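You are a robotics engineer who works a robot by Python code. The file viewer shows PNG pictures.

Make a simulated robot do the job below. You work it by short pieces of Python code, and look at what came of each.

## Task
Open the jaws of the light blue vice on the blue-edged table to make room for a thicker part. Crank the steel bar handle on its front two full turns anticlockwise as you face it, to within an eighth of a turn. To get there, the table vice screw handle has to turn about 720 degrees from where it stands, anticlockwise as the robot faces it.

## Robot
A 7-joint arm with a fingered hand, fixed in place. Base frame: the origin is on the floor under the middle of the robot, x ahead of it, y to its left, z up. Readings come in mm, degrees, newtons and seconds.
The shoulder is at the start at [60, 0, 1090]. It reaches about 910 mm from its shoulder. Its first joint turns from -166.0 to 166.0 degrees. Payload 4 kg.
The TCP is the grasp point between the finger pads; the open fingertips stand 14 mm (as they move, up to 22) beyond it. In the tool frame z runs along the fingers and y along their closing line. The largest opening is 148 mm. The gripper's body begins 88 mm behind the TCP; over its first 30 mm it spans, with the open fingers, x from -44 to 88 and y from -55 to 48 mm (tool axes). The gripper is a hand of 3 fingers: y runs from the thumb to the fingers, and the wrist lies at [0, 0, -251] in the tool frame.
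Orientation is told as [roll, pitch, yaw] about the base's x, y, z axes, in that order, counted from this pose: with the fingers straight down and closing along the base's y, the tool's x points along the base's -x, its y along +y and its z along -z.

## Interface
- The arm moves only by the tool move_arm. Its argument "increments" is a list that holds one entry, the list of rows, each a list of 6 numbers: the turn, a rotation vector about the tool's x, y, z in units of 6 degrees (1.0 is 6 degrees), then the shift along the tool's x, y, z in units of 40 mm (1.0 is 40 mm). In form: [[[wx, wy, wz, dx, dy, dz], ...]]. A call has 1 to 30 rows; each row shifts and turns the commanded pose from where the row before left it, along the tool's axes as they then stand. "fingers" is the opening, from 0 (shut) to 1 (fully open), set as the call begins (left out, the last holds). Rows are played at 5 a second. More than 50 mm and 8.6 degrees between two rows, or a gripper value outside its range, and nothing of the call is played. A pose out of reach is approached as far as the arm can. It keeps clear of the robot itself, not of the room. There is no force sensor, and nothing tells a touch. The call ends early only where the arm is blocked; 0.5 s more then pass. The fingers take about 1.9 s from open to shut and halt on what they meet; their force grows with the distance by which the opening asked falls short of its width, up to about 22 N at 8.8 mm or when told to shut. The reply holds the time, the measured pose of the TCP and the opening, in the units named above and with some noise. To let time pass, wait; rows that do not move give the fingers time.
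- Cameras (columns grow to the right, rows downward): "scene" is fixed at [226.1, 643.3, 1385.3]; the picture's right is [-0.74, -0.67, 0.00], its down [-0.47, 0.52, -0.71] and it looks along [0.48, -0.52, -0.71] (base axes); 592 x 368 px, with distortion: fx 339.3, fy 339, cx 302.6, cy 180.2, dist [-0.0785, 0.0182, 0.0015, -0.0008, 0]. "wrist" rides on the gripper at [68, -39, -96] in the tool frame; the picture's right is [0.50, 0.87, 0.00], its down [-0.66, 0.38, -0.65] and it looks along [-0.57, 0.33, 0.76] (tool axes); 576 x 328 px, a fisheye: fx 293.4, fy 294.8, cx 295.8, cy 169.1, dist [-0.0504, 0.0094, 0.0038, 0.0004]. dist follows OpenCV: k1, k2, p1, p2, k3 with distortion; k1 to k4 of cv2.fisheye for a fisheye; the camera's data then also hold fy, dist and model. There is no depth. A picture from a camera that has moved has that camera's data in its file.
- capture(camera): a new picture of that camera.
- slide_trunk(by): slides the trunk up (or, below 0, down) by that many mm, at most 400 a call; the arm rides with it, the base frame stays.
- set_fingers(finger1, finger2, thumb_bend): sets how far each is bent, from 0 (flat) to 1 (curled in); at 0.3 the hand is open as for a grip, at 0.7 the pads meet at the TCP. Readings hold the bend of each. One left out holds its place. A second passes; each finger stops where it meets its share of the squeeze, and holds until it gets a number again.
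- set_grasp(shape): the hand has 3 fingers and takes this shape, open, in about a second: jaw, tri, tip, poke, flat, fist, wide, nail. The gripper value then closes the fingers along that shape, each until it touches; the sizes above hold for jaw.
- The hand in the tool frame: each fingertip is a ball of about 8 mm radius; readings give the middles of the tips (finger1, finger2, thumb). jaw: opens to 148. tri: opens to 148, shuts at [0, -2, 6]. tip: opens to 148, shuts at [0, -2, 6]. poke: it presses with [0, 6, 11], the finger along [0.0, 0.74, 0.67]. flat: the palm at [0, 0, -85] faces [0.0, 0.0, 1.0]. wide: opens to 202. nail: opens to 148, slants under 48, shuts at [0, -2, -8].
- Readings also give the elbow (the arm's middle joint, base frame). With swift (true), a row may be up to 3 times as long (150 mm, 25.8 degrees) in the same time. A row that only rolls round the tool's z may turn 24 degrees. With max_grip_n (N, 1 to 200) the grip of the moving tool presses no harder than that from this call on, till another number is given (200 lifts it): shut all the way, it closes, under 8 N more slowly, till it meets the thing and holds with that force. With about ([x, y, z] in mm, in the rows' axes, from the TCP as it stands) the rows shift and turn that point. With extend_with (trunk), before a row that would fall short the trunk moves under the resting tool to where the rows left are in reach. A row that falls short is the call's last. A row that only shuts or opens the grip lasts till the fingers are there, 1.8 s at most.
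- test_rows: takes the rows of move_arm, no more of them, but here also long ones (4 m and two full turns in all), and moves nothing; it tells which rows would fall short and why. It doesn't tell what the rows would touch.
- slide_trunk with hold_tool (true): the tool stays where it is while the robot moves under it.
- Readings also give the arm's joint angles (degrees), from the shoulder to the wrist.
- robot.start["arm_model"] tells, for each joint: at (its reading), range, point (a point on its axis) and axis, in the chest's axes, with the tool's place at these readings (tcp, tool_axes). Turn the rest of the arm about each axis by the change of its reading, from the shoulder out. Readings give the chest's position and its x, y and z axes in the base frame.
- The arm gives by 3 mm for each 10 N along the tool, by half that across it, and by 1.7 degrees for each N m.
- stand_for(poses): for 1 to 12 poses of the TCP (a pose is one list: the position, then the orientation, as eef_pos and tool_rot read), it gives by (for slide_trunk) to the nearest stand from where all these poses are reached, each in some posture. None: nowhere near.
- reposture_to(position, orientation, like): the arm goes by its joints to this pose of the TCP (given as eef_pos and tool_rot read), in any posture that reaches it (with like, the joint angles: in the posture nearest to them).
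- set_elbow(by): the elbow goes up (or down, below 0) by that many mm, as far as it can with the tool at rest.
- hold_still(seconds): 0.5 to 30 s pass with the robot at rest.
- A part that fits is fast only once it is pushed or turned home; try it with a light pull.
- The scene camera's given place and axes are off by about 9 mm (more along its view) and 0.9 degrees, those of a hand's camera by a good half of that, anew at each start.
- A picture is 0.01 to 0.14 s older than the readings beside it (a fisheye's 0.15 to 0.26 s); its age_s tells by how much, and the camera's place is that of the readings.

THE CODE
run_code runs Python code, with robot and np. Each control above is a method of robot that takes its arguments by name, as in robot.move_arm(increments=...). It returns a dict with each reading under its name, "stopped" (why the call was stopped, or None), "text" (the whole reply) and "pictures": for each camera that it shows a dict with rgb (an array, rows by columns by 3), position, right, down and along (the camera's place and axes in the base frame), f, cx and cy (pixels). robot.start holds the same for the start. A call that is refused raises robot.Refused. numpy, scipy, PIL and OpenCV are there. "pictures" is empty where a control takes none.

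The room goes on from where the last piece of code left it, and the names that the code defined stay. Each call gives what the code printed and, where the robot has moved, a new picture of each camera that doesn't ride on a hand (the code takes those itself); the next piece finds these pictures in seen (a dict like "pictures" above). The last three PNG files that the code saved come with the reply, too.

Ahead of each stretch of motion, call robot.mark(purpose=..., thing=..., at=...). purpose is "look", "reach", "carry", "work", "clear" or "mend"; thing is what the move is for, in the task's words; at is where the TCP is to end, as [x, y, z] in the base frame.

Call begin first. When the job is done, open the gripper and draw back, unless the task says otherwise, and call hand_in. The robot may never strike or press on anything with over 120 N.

Request:
begin()

```text
The code runs in /workdir/runs/start0.
time_s: 0.0
eef_pos: [405.9, 357.3, 1092.6]
tool_rot: [0.1, -0.1, 0.0]
width: 148.0
shape: jaw
bend: [0.3, 0.3, 0.3]
fingertips: [[70.9, 41.3, 6.8], [-70.9, 40.9, 6.2], [-0.4, -81.5, 5.7]]
joint angles: [-40.0, 24.8, 8.5, 79.2, -3.6, 76.3, -41.4]
elbow: [189.1, 115.7, 1380.9]
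trunk travel left (down, up): [-525.0, 65.0]
chest position: [-0.2, 0.1, 1093.9]
chest axes: [[1.0, 0.0, 0.0], [0.0, 1.0, -0.0002], [0.0, 0.0002, 1.0]]
at 0 s; pictures: scene
```

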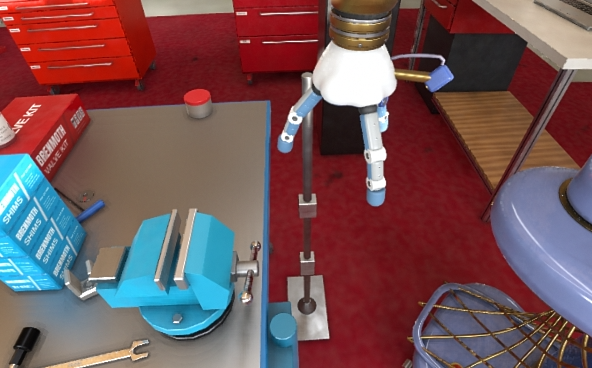

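```python
import numpy as np, cv2
from PIL import Image
print(robot.start.keys())
print(robot.start['text'])
print(robot.start['arm_model'])
s=robot.capture(camera='scene'); w=robot.capture(camera='wrist')
print(s.keys())
for r in (s,w):
    for k,p in r['pictures'].items():
        print(k,{a:b for a,b in p.items() if a!='rgb'})
S=s['pictures']['scene']; W=w['pictures']['wrist']
Image.fromarray(S['rgb']).resize((1776,1104),Image.LANCZOS).save('s.png')
Image.fromarray(W['rgb']).resize((1152,656),Image.LANCZOS).save('w.png')
Image.fromarray(S['rgb'][190:350,170:330]).resize((1120,1120),Image.BICUBIC).save('sc.png')
```

```text
dict_keys(['stopped', 'text', 'time_s', 'eef_pos', 'tool_rot', 'width', 'shape', 'bend', 'fingertips', 'joint angles', 'elbow', 'trunk travel left (down, up)', 'chest position', 'chest axes', 'pictures', 'arm_model'])
time_s: 0.0
eef_pos: [405.9, 357.3, 1092.6]
tool_rot: [0.1, -0.1, 0.0]
width: 148.0
shape: jaw
bend: [0.3, 0.3, 0.3]
fingertips: [[70.9, 41.3, 6.8], [-70.9, 40.9, 6.2], [-0.4, -81.5, 5.7]]
joint angles: [-40.0, 24.8, 8.5, 79.2, -3.6, 76.3, -41.4]
elbow: [189.1, 115.7, 1380.9]
trunk travel left (down, up): [-525.0, 65.0]
chest position: [-0.2, 0.1, 1093.9]
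chest axes: [[1.0, 0.0, 0.0], [0.0, 1.0, -0.0002], [0.0, 0.0002, 1.0]]
{'at': [-40.0, 24.8, 8.47, 79.17, -3.64, 76.3, -41.43], 'range': [[-164.0, 164.0], [-84.0, 118.0], [-147.0, 147.0], [2.0, 147.0], [-164.0, 164.0], [-115.0, 115.0], [-172.0, 172.0]], 'point': [[60.0, -0.1, -165.7], [60.0, -0.2, -3.8], [92.4, 27.0, 87.9], [189.7, 115.7, 286.6], [263.7, 196.0, 297.5], [405.1, 356.2, 245.5], [405.1, 356.2, 175.5]], 'axis': [[0.0, 0.0002, -1.0], [-0.6428, 0.7661, 0.0001], [0.3212, 0.2694, 0.9079], [-0.7382, 0.6718, 0.0618], [0.643, 0.7284, -0.2368], [-0.7497, 0.6618, 0.0001], [0.0, 0.0002, -1.0]], 'slides': [False, False, False, False, False, False, False], 'tcp': [405.1, 356.2, -5.2], 'tool_axes': [[-1.0, 0.0001, 0.0], [0.0001, 1.0, 0.0002], [0.0, 0.0002, -1.0]]}
dict_keys(['stopped', 'text', 'taken', 'pictures'])
scene {'position': array([ 226.1,  643.3, 1385.3]), 'right': array([-0.74  , -0.6726,  0.    ]), 'down': array([-0.4748,  0.5223, -0.7084]), 'along': array([ 0.4765, -0.5242, -0.7058]), 'f': 339.3, 'cx': 302.6, 'cy': 180.2, 'fy': 339.0, 'dist': array([-0.0785,  0.0182,  0.0015, -0.0008,  0.    ]), 'model': 'radial', 'age_s': 0.113}
wrist {'position': array([ 336.7,  317.7, 1188.8]), 'right': array([-0.4999,  0.8661, -0.0013]), 'down': array([0.6549, 0.379 , 0.6538]), 'along': array([ 0.5668,  0.326 , -0.7567]), 'f': 293.4, 'cx': 295.8, 'cy': 169.1, 'fy': 294.8, 'dist': array([-0.0504,  0.0094,  0.0038,  0.0004]), 'model': 'fisheye', 'age_s': 0.211}
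at 0 s; pictures: s.png, w.png, sc.png
```

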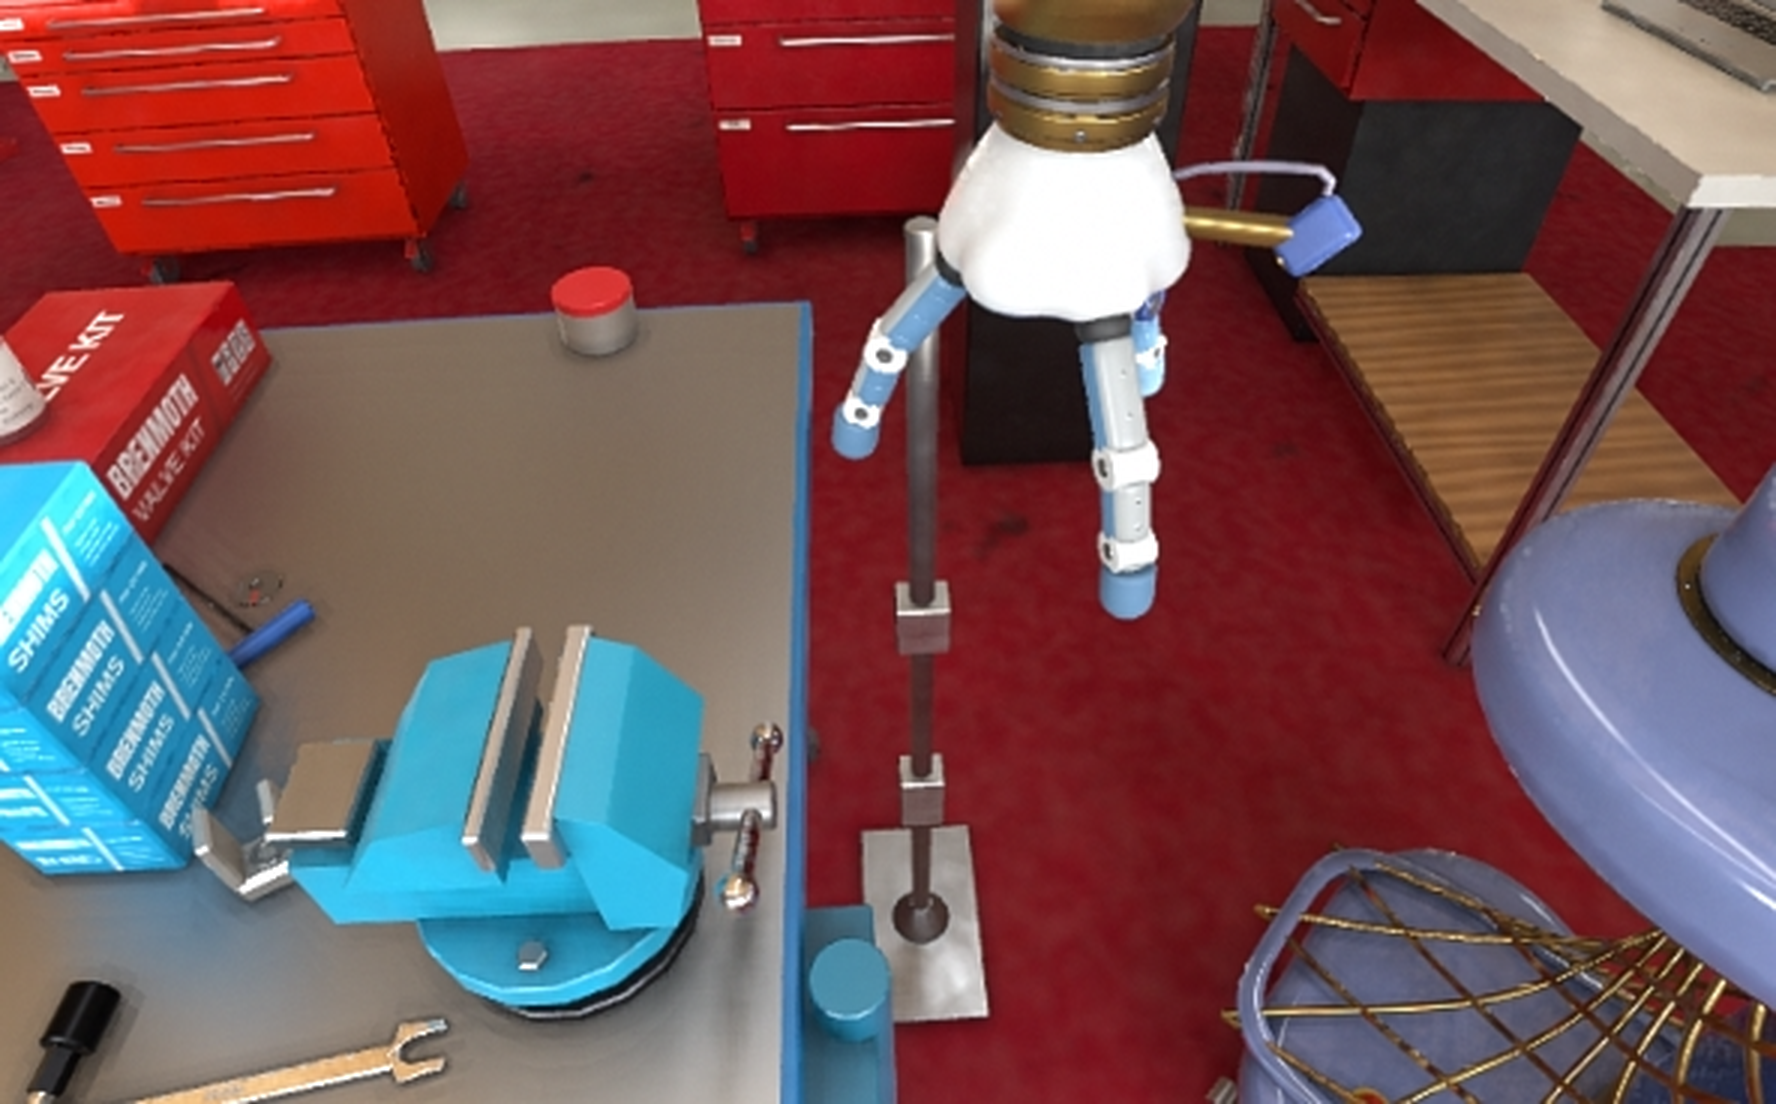

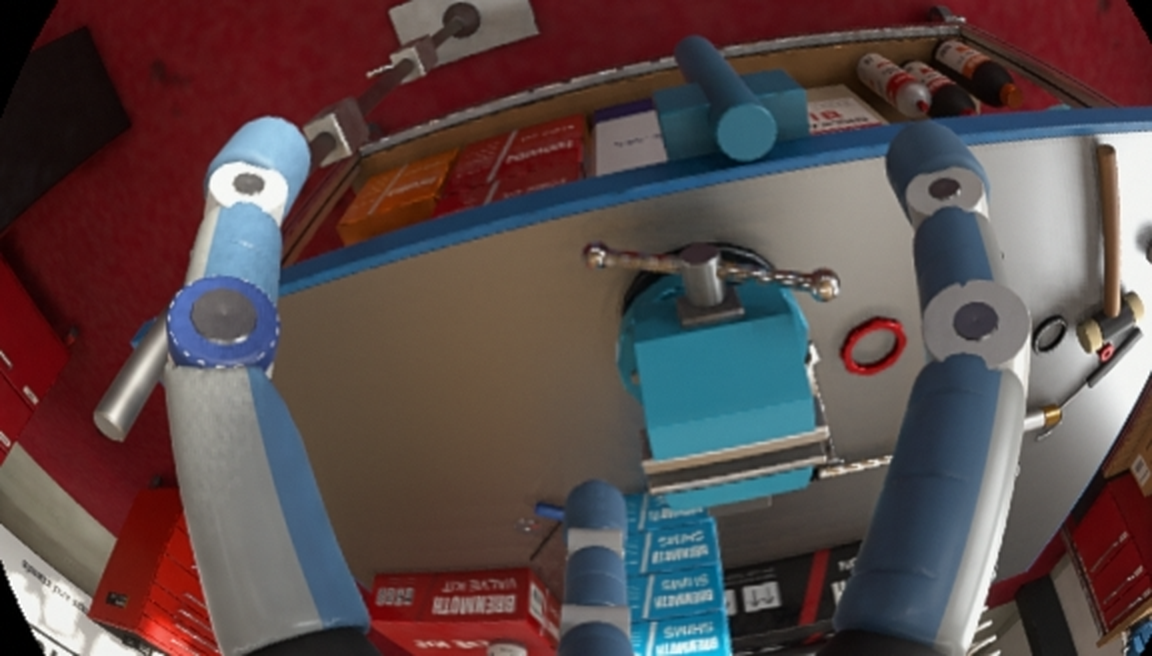

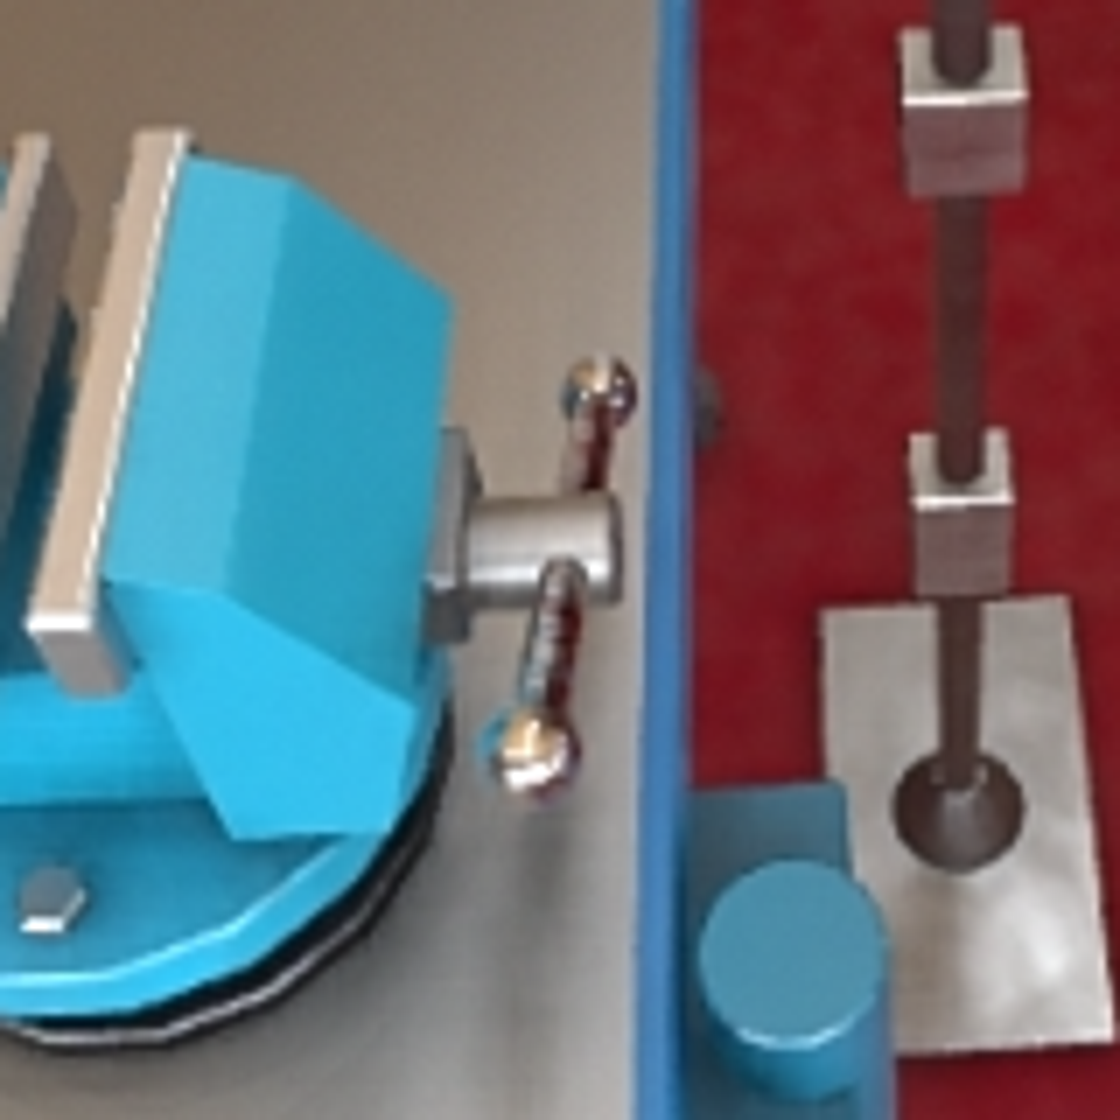

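```python
def ray(P,u,v):
    K=np.array([[P['f'],0,P['cx']],[0,P['fy'],P['cy']],[0,0,1]])
    pt=np.array([[[u,v]]],float)
    if P['model']=='fisheye': n=cv2.fisheye.undistortPoints(pt,K,np.array(P['dist'],float))[0,0]
    else: n=cv2.undistortPoints(pt,K,np.array(P['dist'],float))[0,0]
    d=n[0]*P['right']+n[1]*P['down']+P['along']
    return np.array(P['position'],float),d/np.linalg.norm(d)
def proj(P,X):
    X=np.atleast_2d(np.array(X,float))-P['position']
    c=np.stack([X@P['right'],X@P['down'],X@P['along']],1)
    K=np.array([[P['f'],0,P['cx']],[0,P['fy'],P['cy']],[0,0,1]])
    if P['model']=='fisheye': o=cv2.fisheye.projectPoints(c[None],np.zeros(3),np.zeros(3),K,np.array(P['dist'],float))[0]
    else: o=cv2.projectPoints(c,np.zeros(3),np.zeros(3),K,np.array(P['dist'],float))[0]
    return o.reshape(-1,2)
def tri(*rs):
    A=np.zeros((3,3));b=np.zeros(3)
    for o,d in rs:
        M=np.eye(3)-np.outer(d,d);A+=M;b+=M@o
    X=np.linalg.solve(A,b)
    return X.round(1),[round(float(np.linalg.norm(np.cross(X-o,d))),1) for o,d in rs]
def crop(P,x0,y0,x1,y1,k,name):
    Image.fromarray(P['rgb'][y0:y1,x0:x1]).resize(((x1-x0)*k,(y1-y0)*k),Image.BICUBIC).save(name)
S0,W0=S,W
crop(W,270,10,450,270,5,'wc.png')
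crop(W,280,105,430,175,10,'wc2.png')
print('ballR',tri(ray(S,254.9,245.5),ray(W,298,128)))
print('ballL',tri(ray(S,245.6,296.9),ray(W,411.5,142)))
print('hubend',tri(ray(S,257.4,267.8),ray(W,349.5,126)))
print('post top',tri(ray(S,170+793/7-.5,190+953/7-.5),ray(W,746/2-.5,131/2-.5)))
print('pole top',tri(ray(S,921/3-.5,225/3-.5),ray(W,110/2-.5,428/2-.5)))
```

```text
ballR (array([534.9, 432.7, 842.6]), [5.3, 5.3])
ballL (array([435.3, 531.9, 921.4]), [3.4, 3.4])
hubend (array([477.1, 474.5, 881. ]), [4.7, 4.7])
post top (array([409.9, 490. , 783.5]), [2.6, 2.6])
pole top (array([ 642.8,  174.2, 1049.8]), [8.8, 8.8])
at 0 s; pictures: wc.png, wc2.png
```

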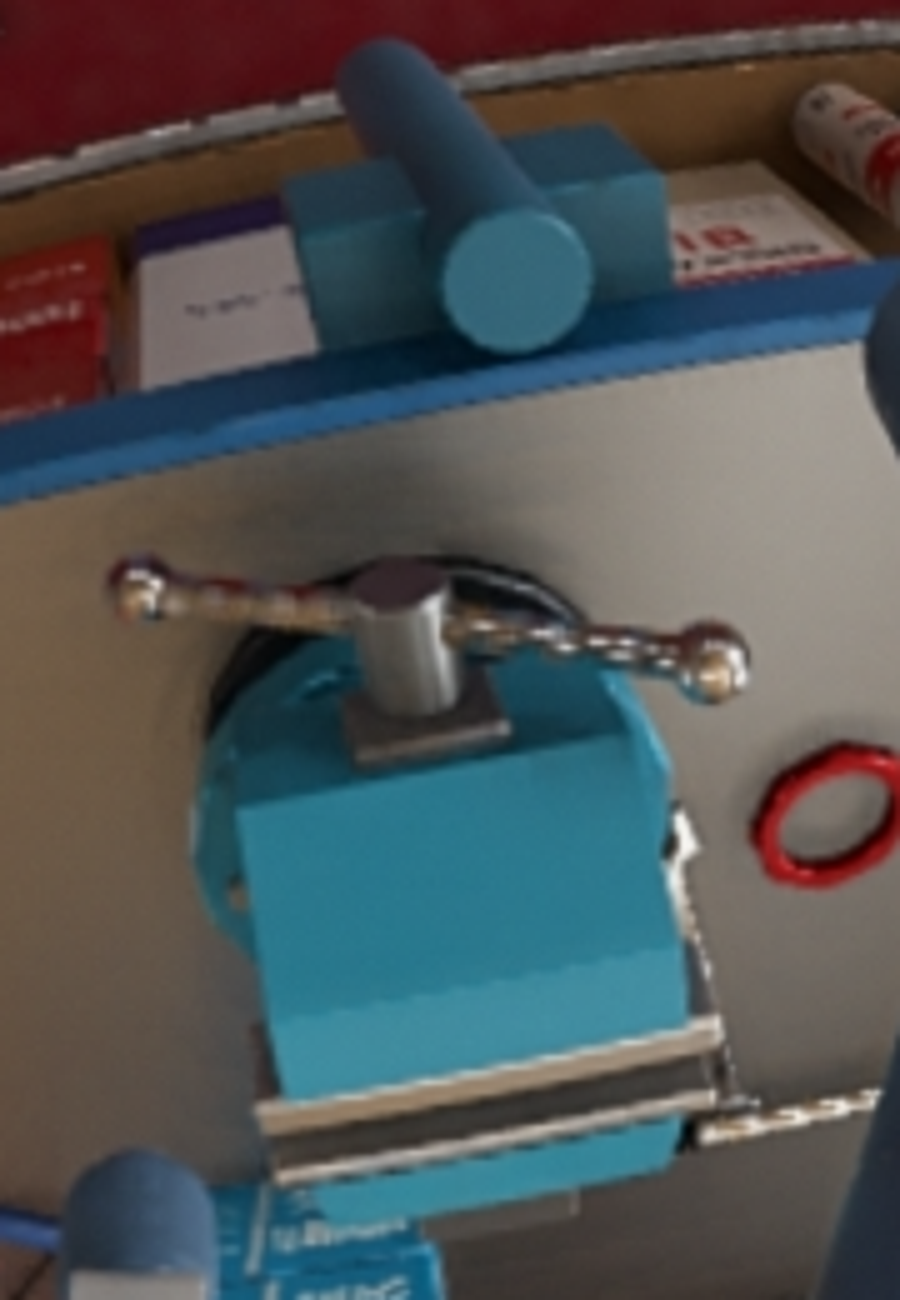

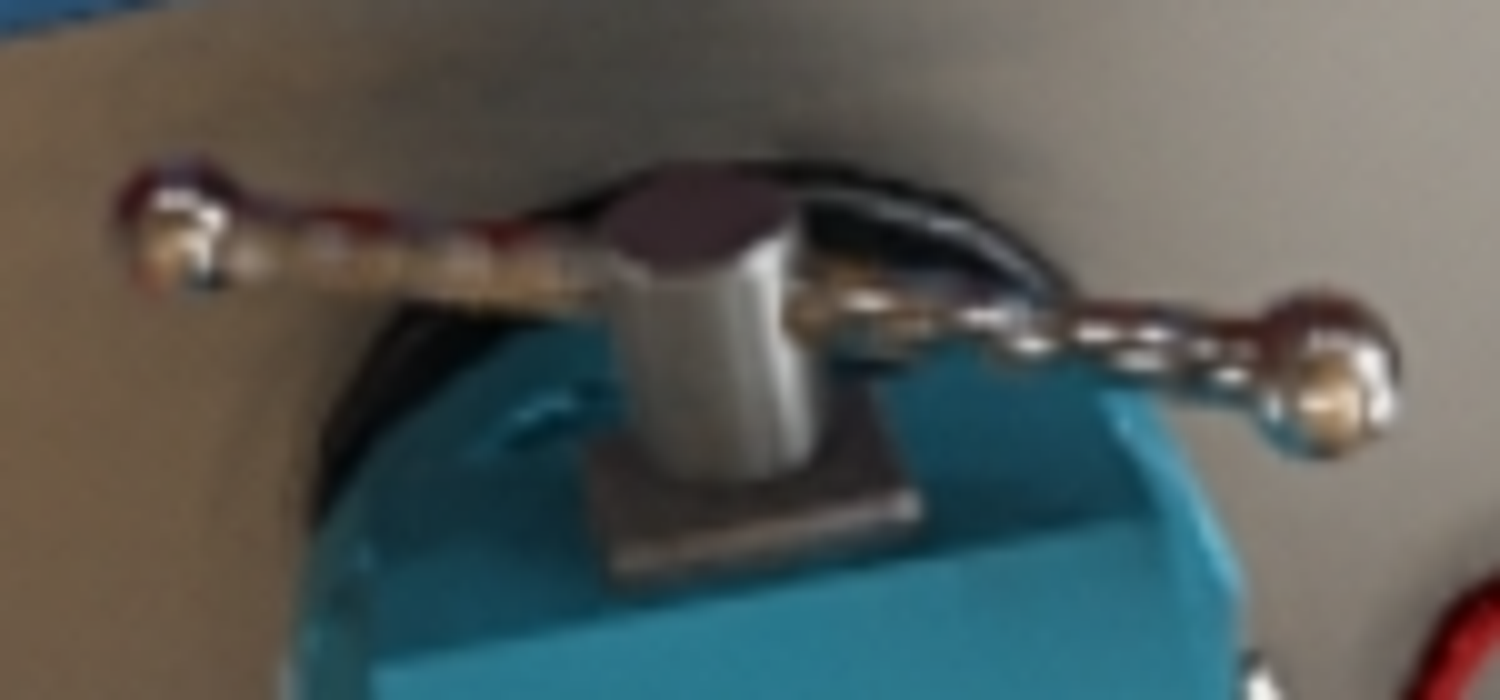

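```python
def avg(cam,n=6):
    ps=[robot.capture(camera=cam)['pictures'][cam] for _ in range(n)]
    P=dict(ps[-1]); P['rgb']=np.mean([p['rgb'] for p in ps],0).round().astype(np.uint8)
    for k in ('position','right','down','along'): P[k]=np.mean([p[k] for p in ps],0)
    return P
S0=avg('scene');W0=avg('wrist')
from PIL import ImageDraw
def crop(P,x0,y0,x1,y1,k,name,pts=None,grid=10,gam=1.0):
    a=(255*(P['rgb'][y0:y1,x0:x1]/255.)**gam).astype(np.uint8)
    im=Image.fromarray(a).resize(((x1-x0)*k,(y1-y0)*k),Image.BICUBIC)
    d=ImageDraw.Draw(im)
    if grid:
        for x in range(-(-x0//grid)*grid,x1,grid):
            X=(x-x0+.5)*k; d.line([X,0,X,8],fill=(255,255,0)); d.text((X+2,8),str(x),fill=(255,255,0))
        for y in range(-(-y0//grid)*grid,y1,grid):
            Y=(y-y0+.5)*k; d.line([0,Y,8,Y],fill=(255,255,0)); d.text((10,Y-4),str(y),fill=(255,255,0))
    if pts is not None:
        for u,v in pts:
            X=(u-x0+.5)*k;Y=(v-y0+.5)*k; d.ellipse([X-2,Y-2,X+2,Y+2],fill=(0,255,0))
    im.save(name)
from scipy.spatial.transform import Rotation as Rot
R0=np.diag([-1.,1,-1])
def Rof(rpy): return Rot.from_euler('xyz',rpy,degrees=True).as_matrix()@R0
def rpyof(R): return Rot.from_matrix(R@R0).as_euler('xyz',degrees=True)
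st=robot.start
tips0=np.array(st['eef_pos'])+np.array(st['fingertips'])@Rof(st['tool_rot']).T
print(tips0,proj(S0,tips0),proj(W0,tips0))
crop(S0,130,200,310,350,8,'a.png')
crop(S0,265,70,425,220,8,'b.png',proj(S0,tips0))
crop(W0,0,0,576,328,3,'c.png',proj(W0,tips0),grid=50)
```

```text
[[ 335.01185039  398.61180533 1085.74835888]
 [ 476.81058844  398.21075874 1086.59514649]
 [ 406.31019601  275.8100725  1086.75847145]] [[375.04896565 208.40852207]
 [287.31593463 154.03295739]
 [381.01739182 134.78186089]] [[463.70954546  79.31362496]
 [295.5240115  255.46240868]
 [127.41315084  80.85580643]]
at 0 s; pictures: a.png, b.png, c.png
```

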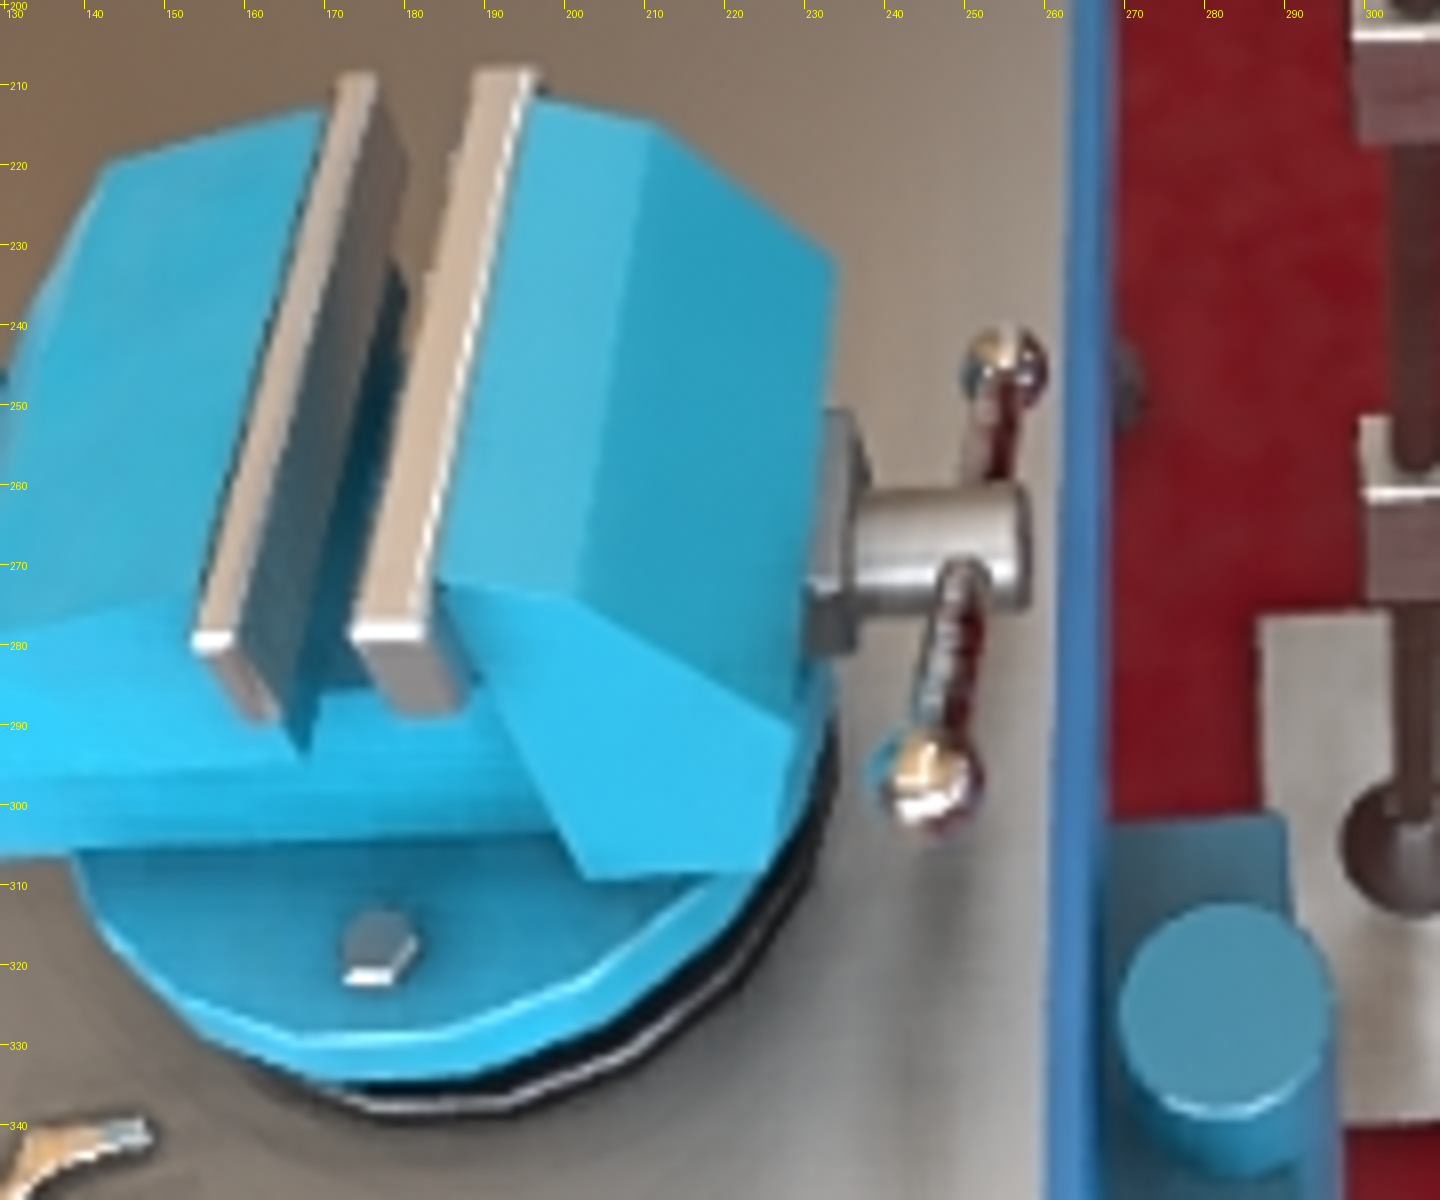

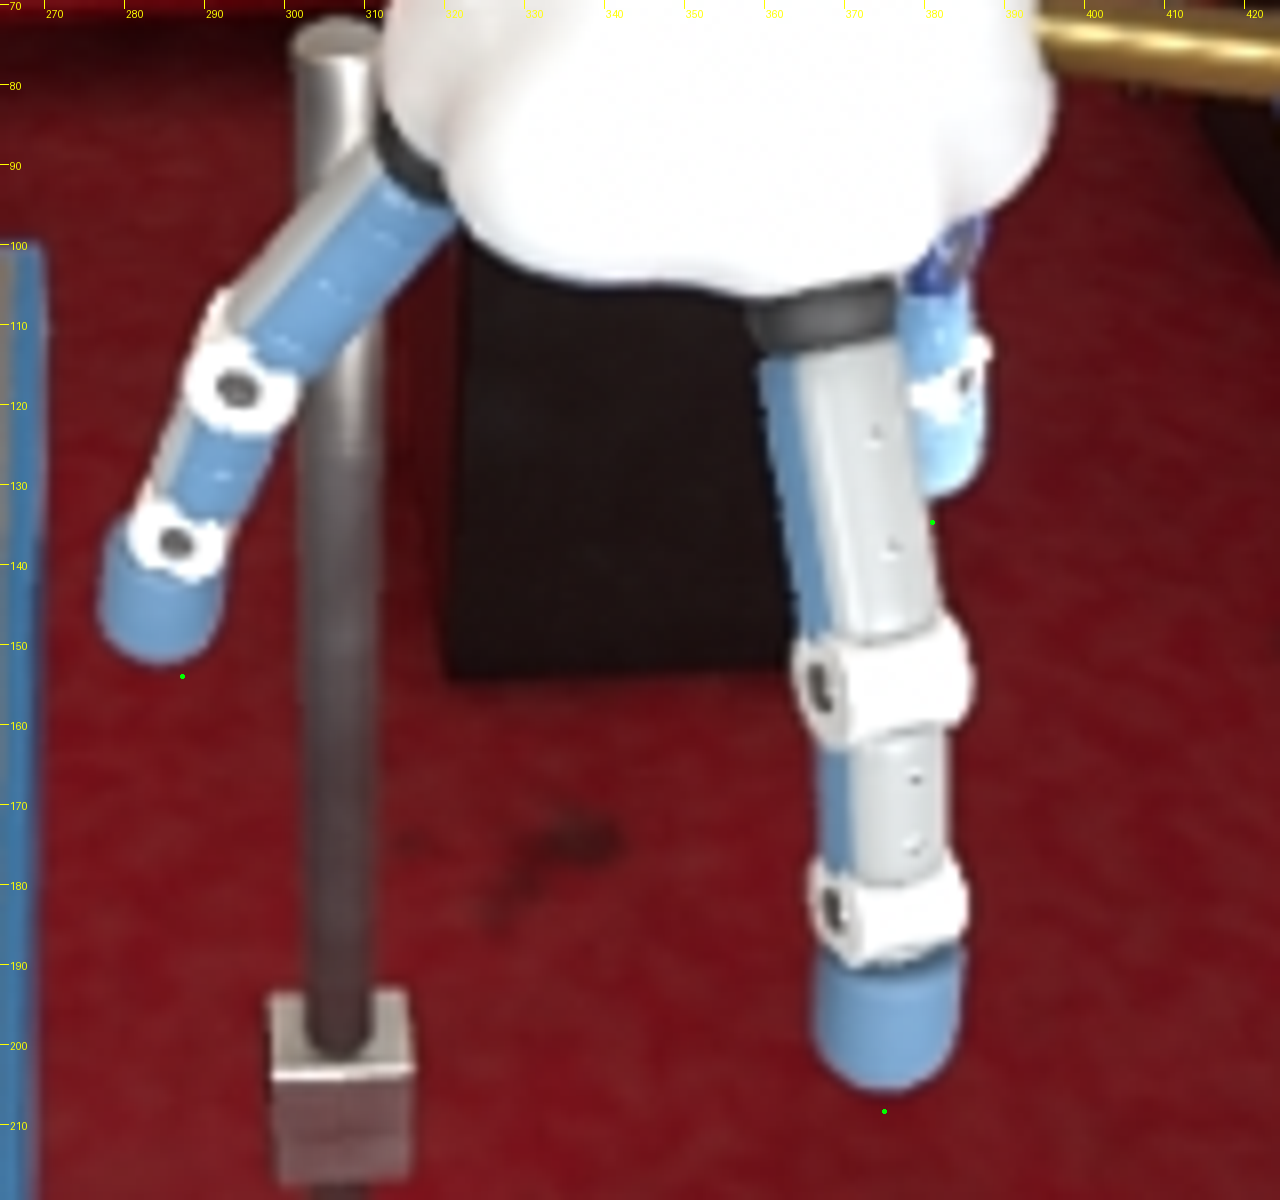

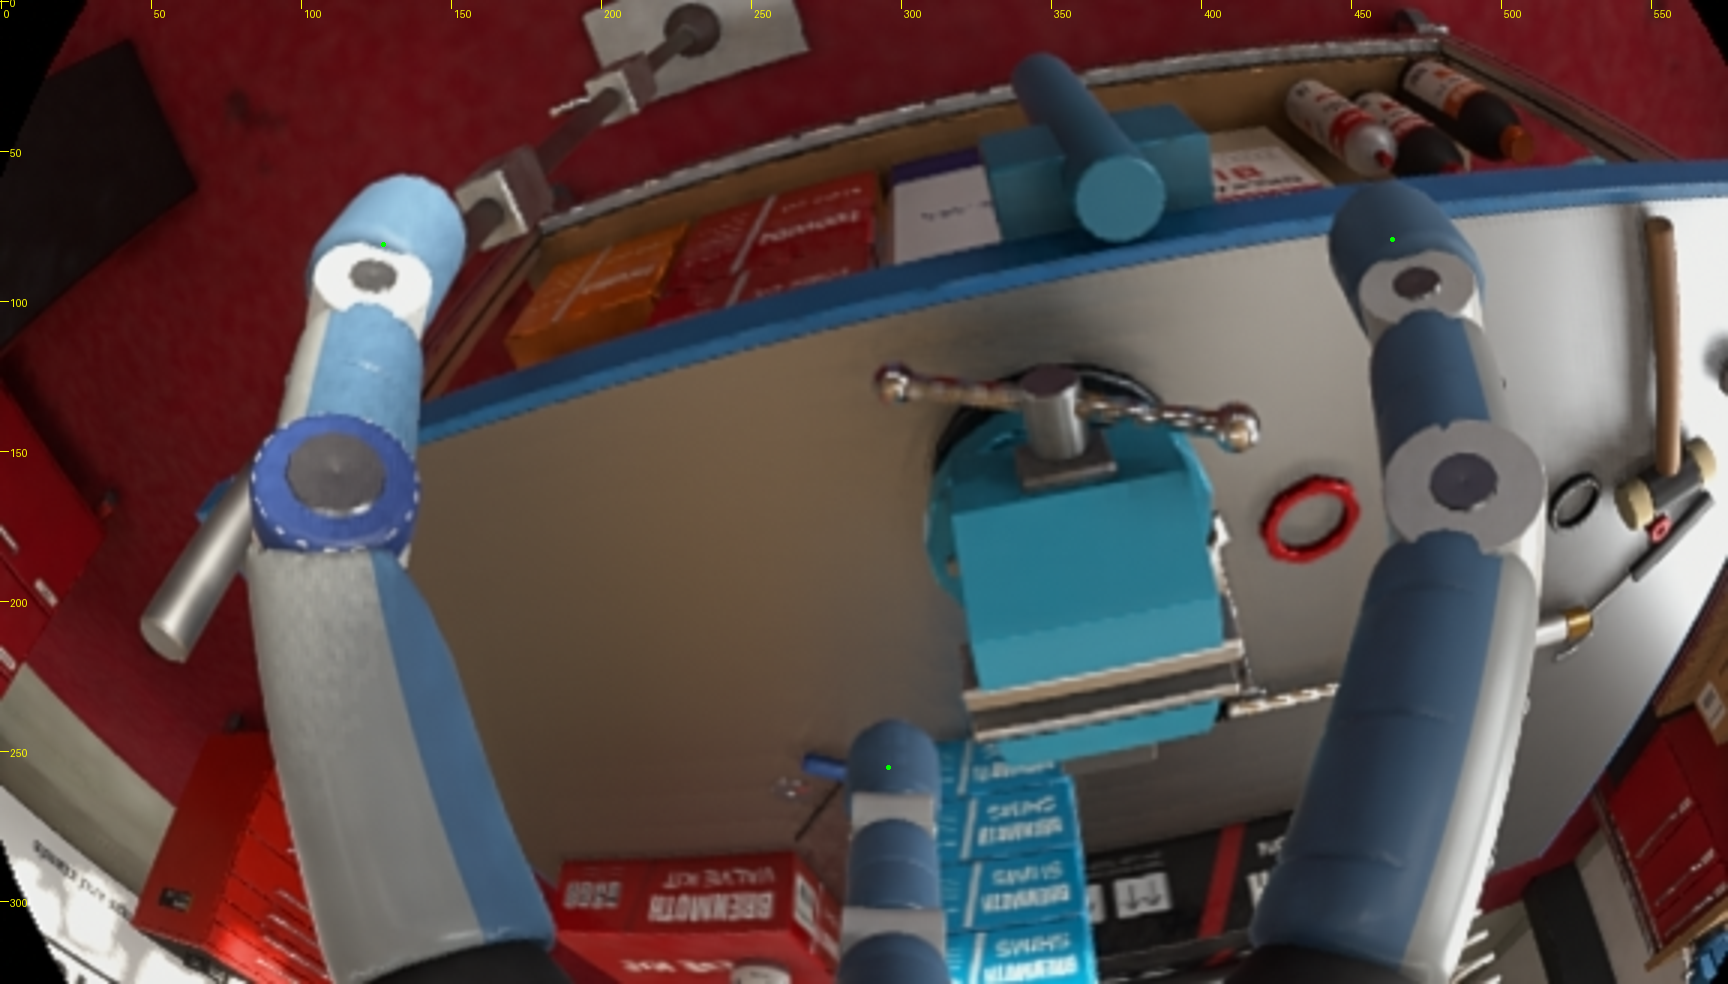

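```python
robot.mark(purpose='reach',thing='steel bar handle of the vice',at=[400,450,930])
r=robot.set_grasp(shape='poke'); print(r['text'])
S1=avg('scene',4);W1=avg('wrist',4); r1=r
tips1=np.array(r['eef_pos'])+np.array(r['fingertips'])@Rof(r['tool_rot']).T
print(proj(S1,tips1),proj(W1,tips1))
crop(S1,275,60,425,200,8,'b.png',proj(S1,tips1))
crop(W1,0,0,576,328,3,'c.png',proj(W1,tips1),grid=50)
```

```text
time_s: 1.6
eef_pos: [405.8, 356.5, 1094.9]
tool_rot: [0.1, -0.1, 0.0]
width: 0.0
shape: poke
bend: [0.78, 0.78, 0.93]
fingertips: [[14.6, 9.1, -30.0], [-15.8, 9.1, -30.0], [-0.4, 3.1, 5.7]]
joint angles: [-40.0, 24.8, 8.5, 78.7, -3.6, 76.8, -41.4]
elbow: [188.9, 116.1, 1377.5]
trunk travel left (down, up): [-525.0, 65.0]
chest position: [-0.1, 0.1, 1093.9]
chest axes: [[1.0, 0.0, 0.0], [0.0, 1.0, -0.0002], [0.0, 0.0002, 1.0]]
[[356.20278846 147.95284462]
 [336.38481436 137.44996889]
 [346.5212227  161.95065583]] [[336.96291714 195.3468517 ]
 [291.45904779 242.02961991]
 [297.7498385  152.75900854]]
at 2 s; pictures: scene, b.png, c.png
```

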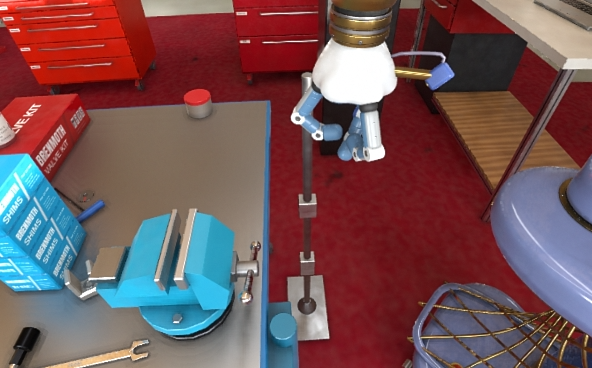

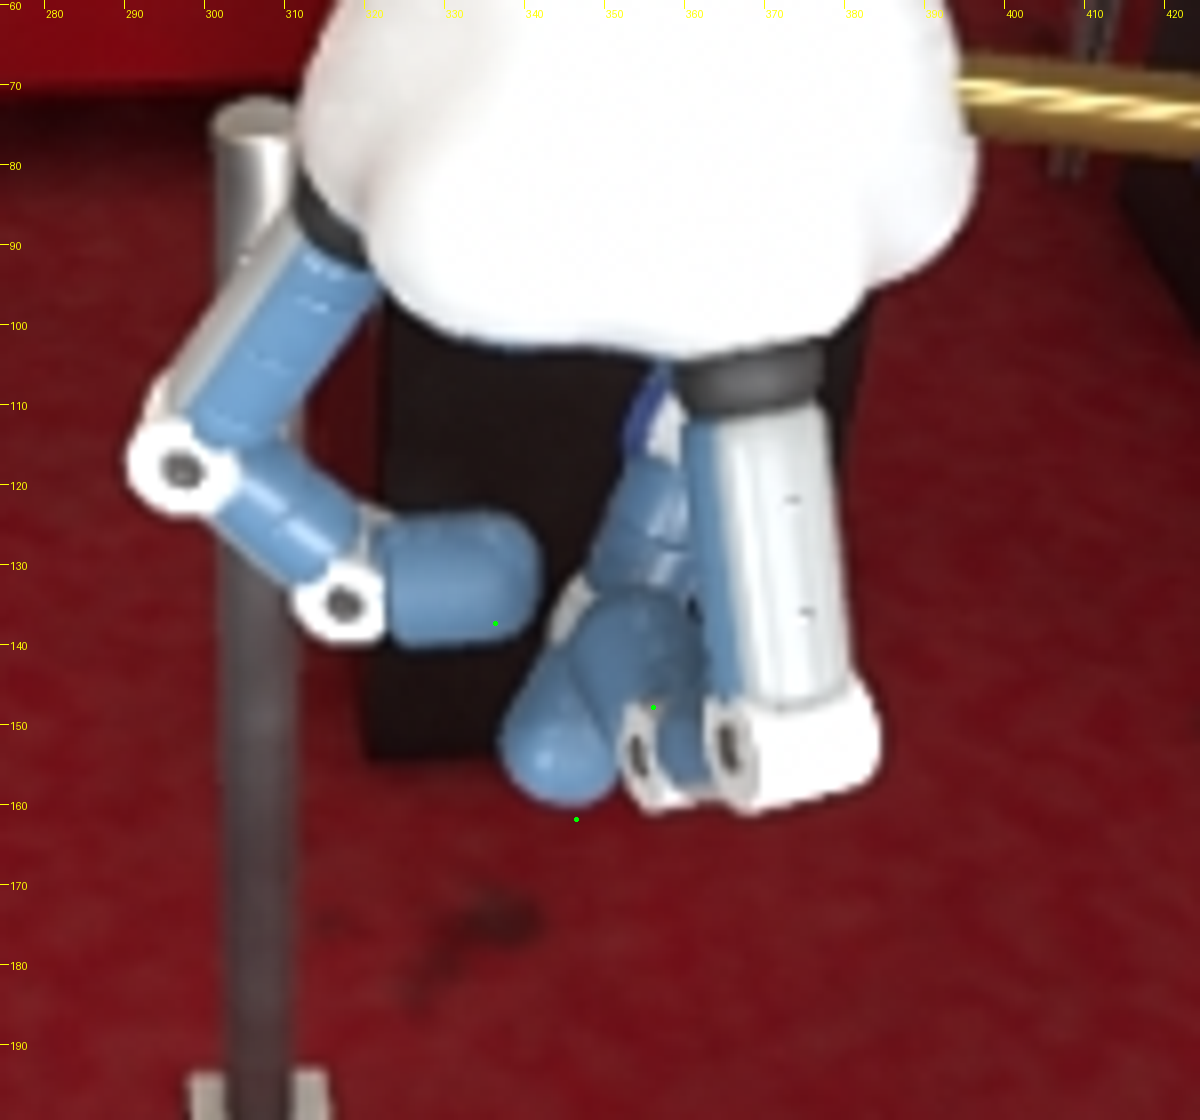

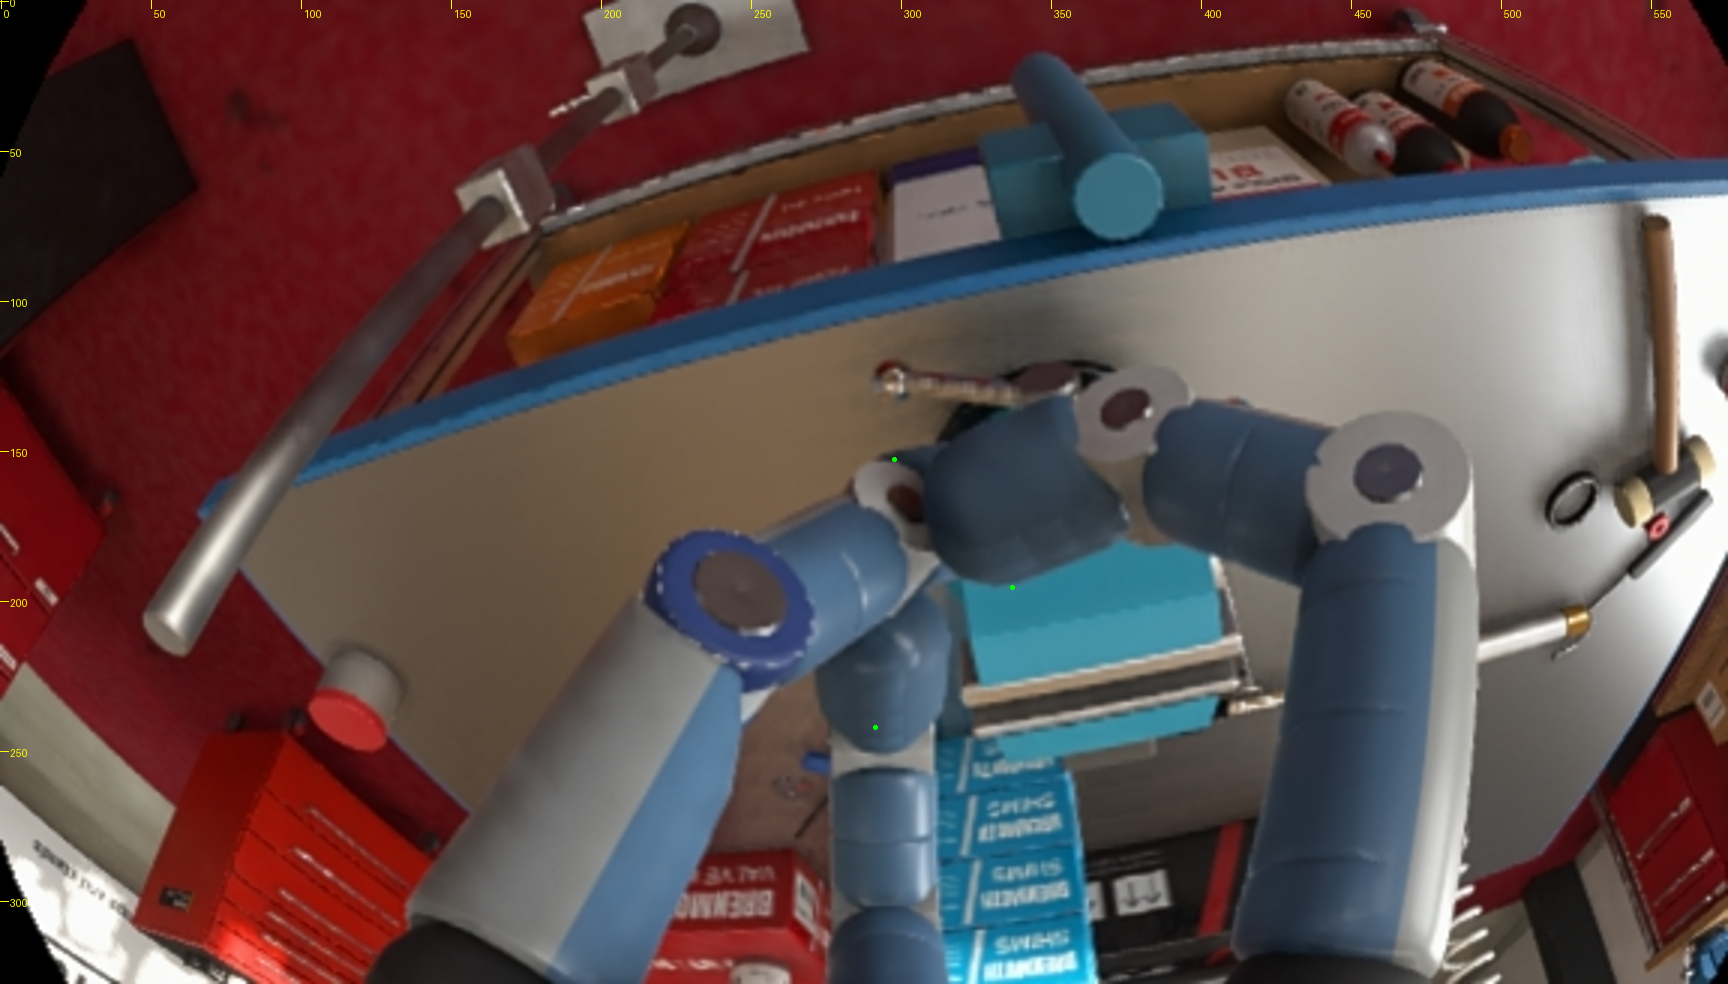

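```python
r=robot.set_fingers(thumb_bend=0.3); print(r['text'])
S2=avg('scene',4);W2=avg('wrist',4); r2=r
tips2=np.array(r['eef_pos'])+np.array(r['fingertips'])@Rof(r['tool_rot']).T
print(proj(S2,tips2),proj(W2,tips2))
crop(S2,275,60,425,200,8,'b.png',proj(S2,tips2))
crop(W2,0,0,576,328,3,'c.png',proj(W2,tips2),grid=50)
crop(W0,280,105,430,260,8,'a.png')
```

```text
time_s: 3.6
eef_pos: [404.4, 355.5, 1092.2]
tool_rot: [0.1, -0.1, 0.0]
width: 85.5
shape: fingers
bend: [0.78, 0.78, 0.23]
fingertips: [[15.8, 9.8, -31.9], [-16.8, 8.9, -31.9], [0.5, -82.7, 6.3]]
joint angles: [-40.0, 24.7, 8.5, 79.4, -3.7, 76.2, -41.4]
elbow: [186.8, 114.9, 1378.2]
trunk travel left (down, up): [-525.0, 65.0]
chest position: [-0.1, 0.1, 1093.9]
chest axes: [[1.0, 0.0, -0.0001], [0.0, 1.0, -0.0002], [0.0001, 0.0002, 1.0]]
[[358.03433392 149.27882644]
 [337.18909311 137.65530366]
 [383.42178278 135.09504096]] [[342.61099633 199.48254102]
 [290.6152458  248.55450177]
 [122.33198228  72.75152174]]
at 4 s; pictures: scene, b.png, c.png, a.png
```

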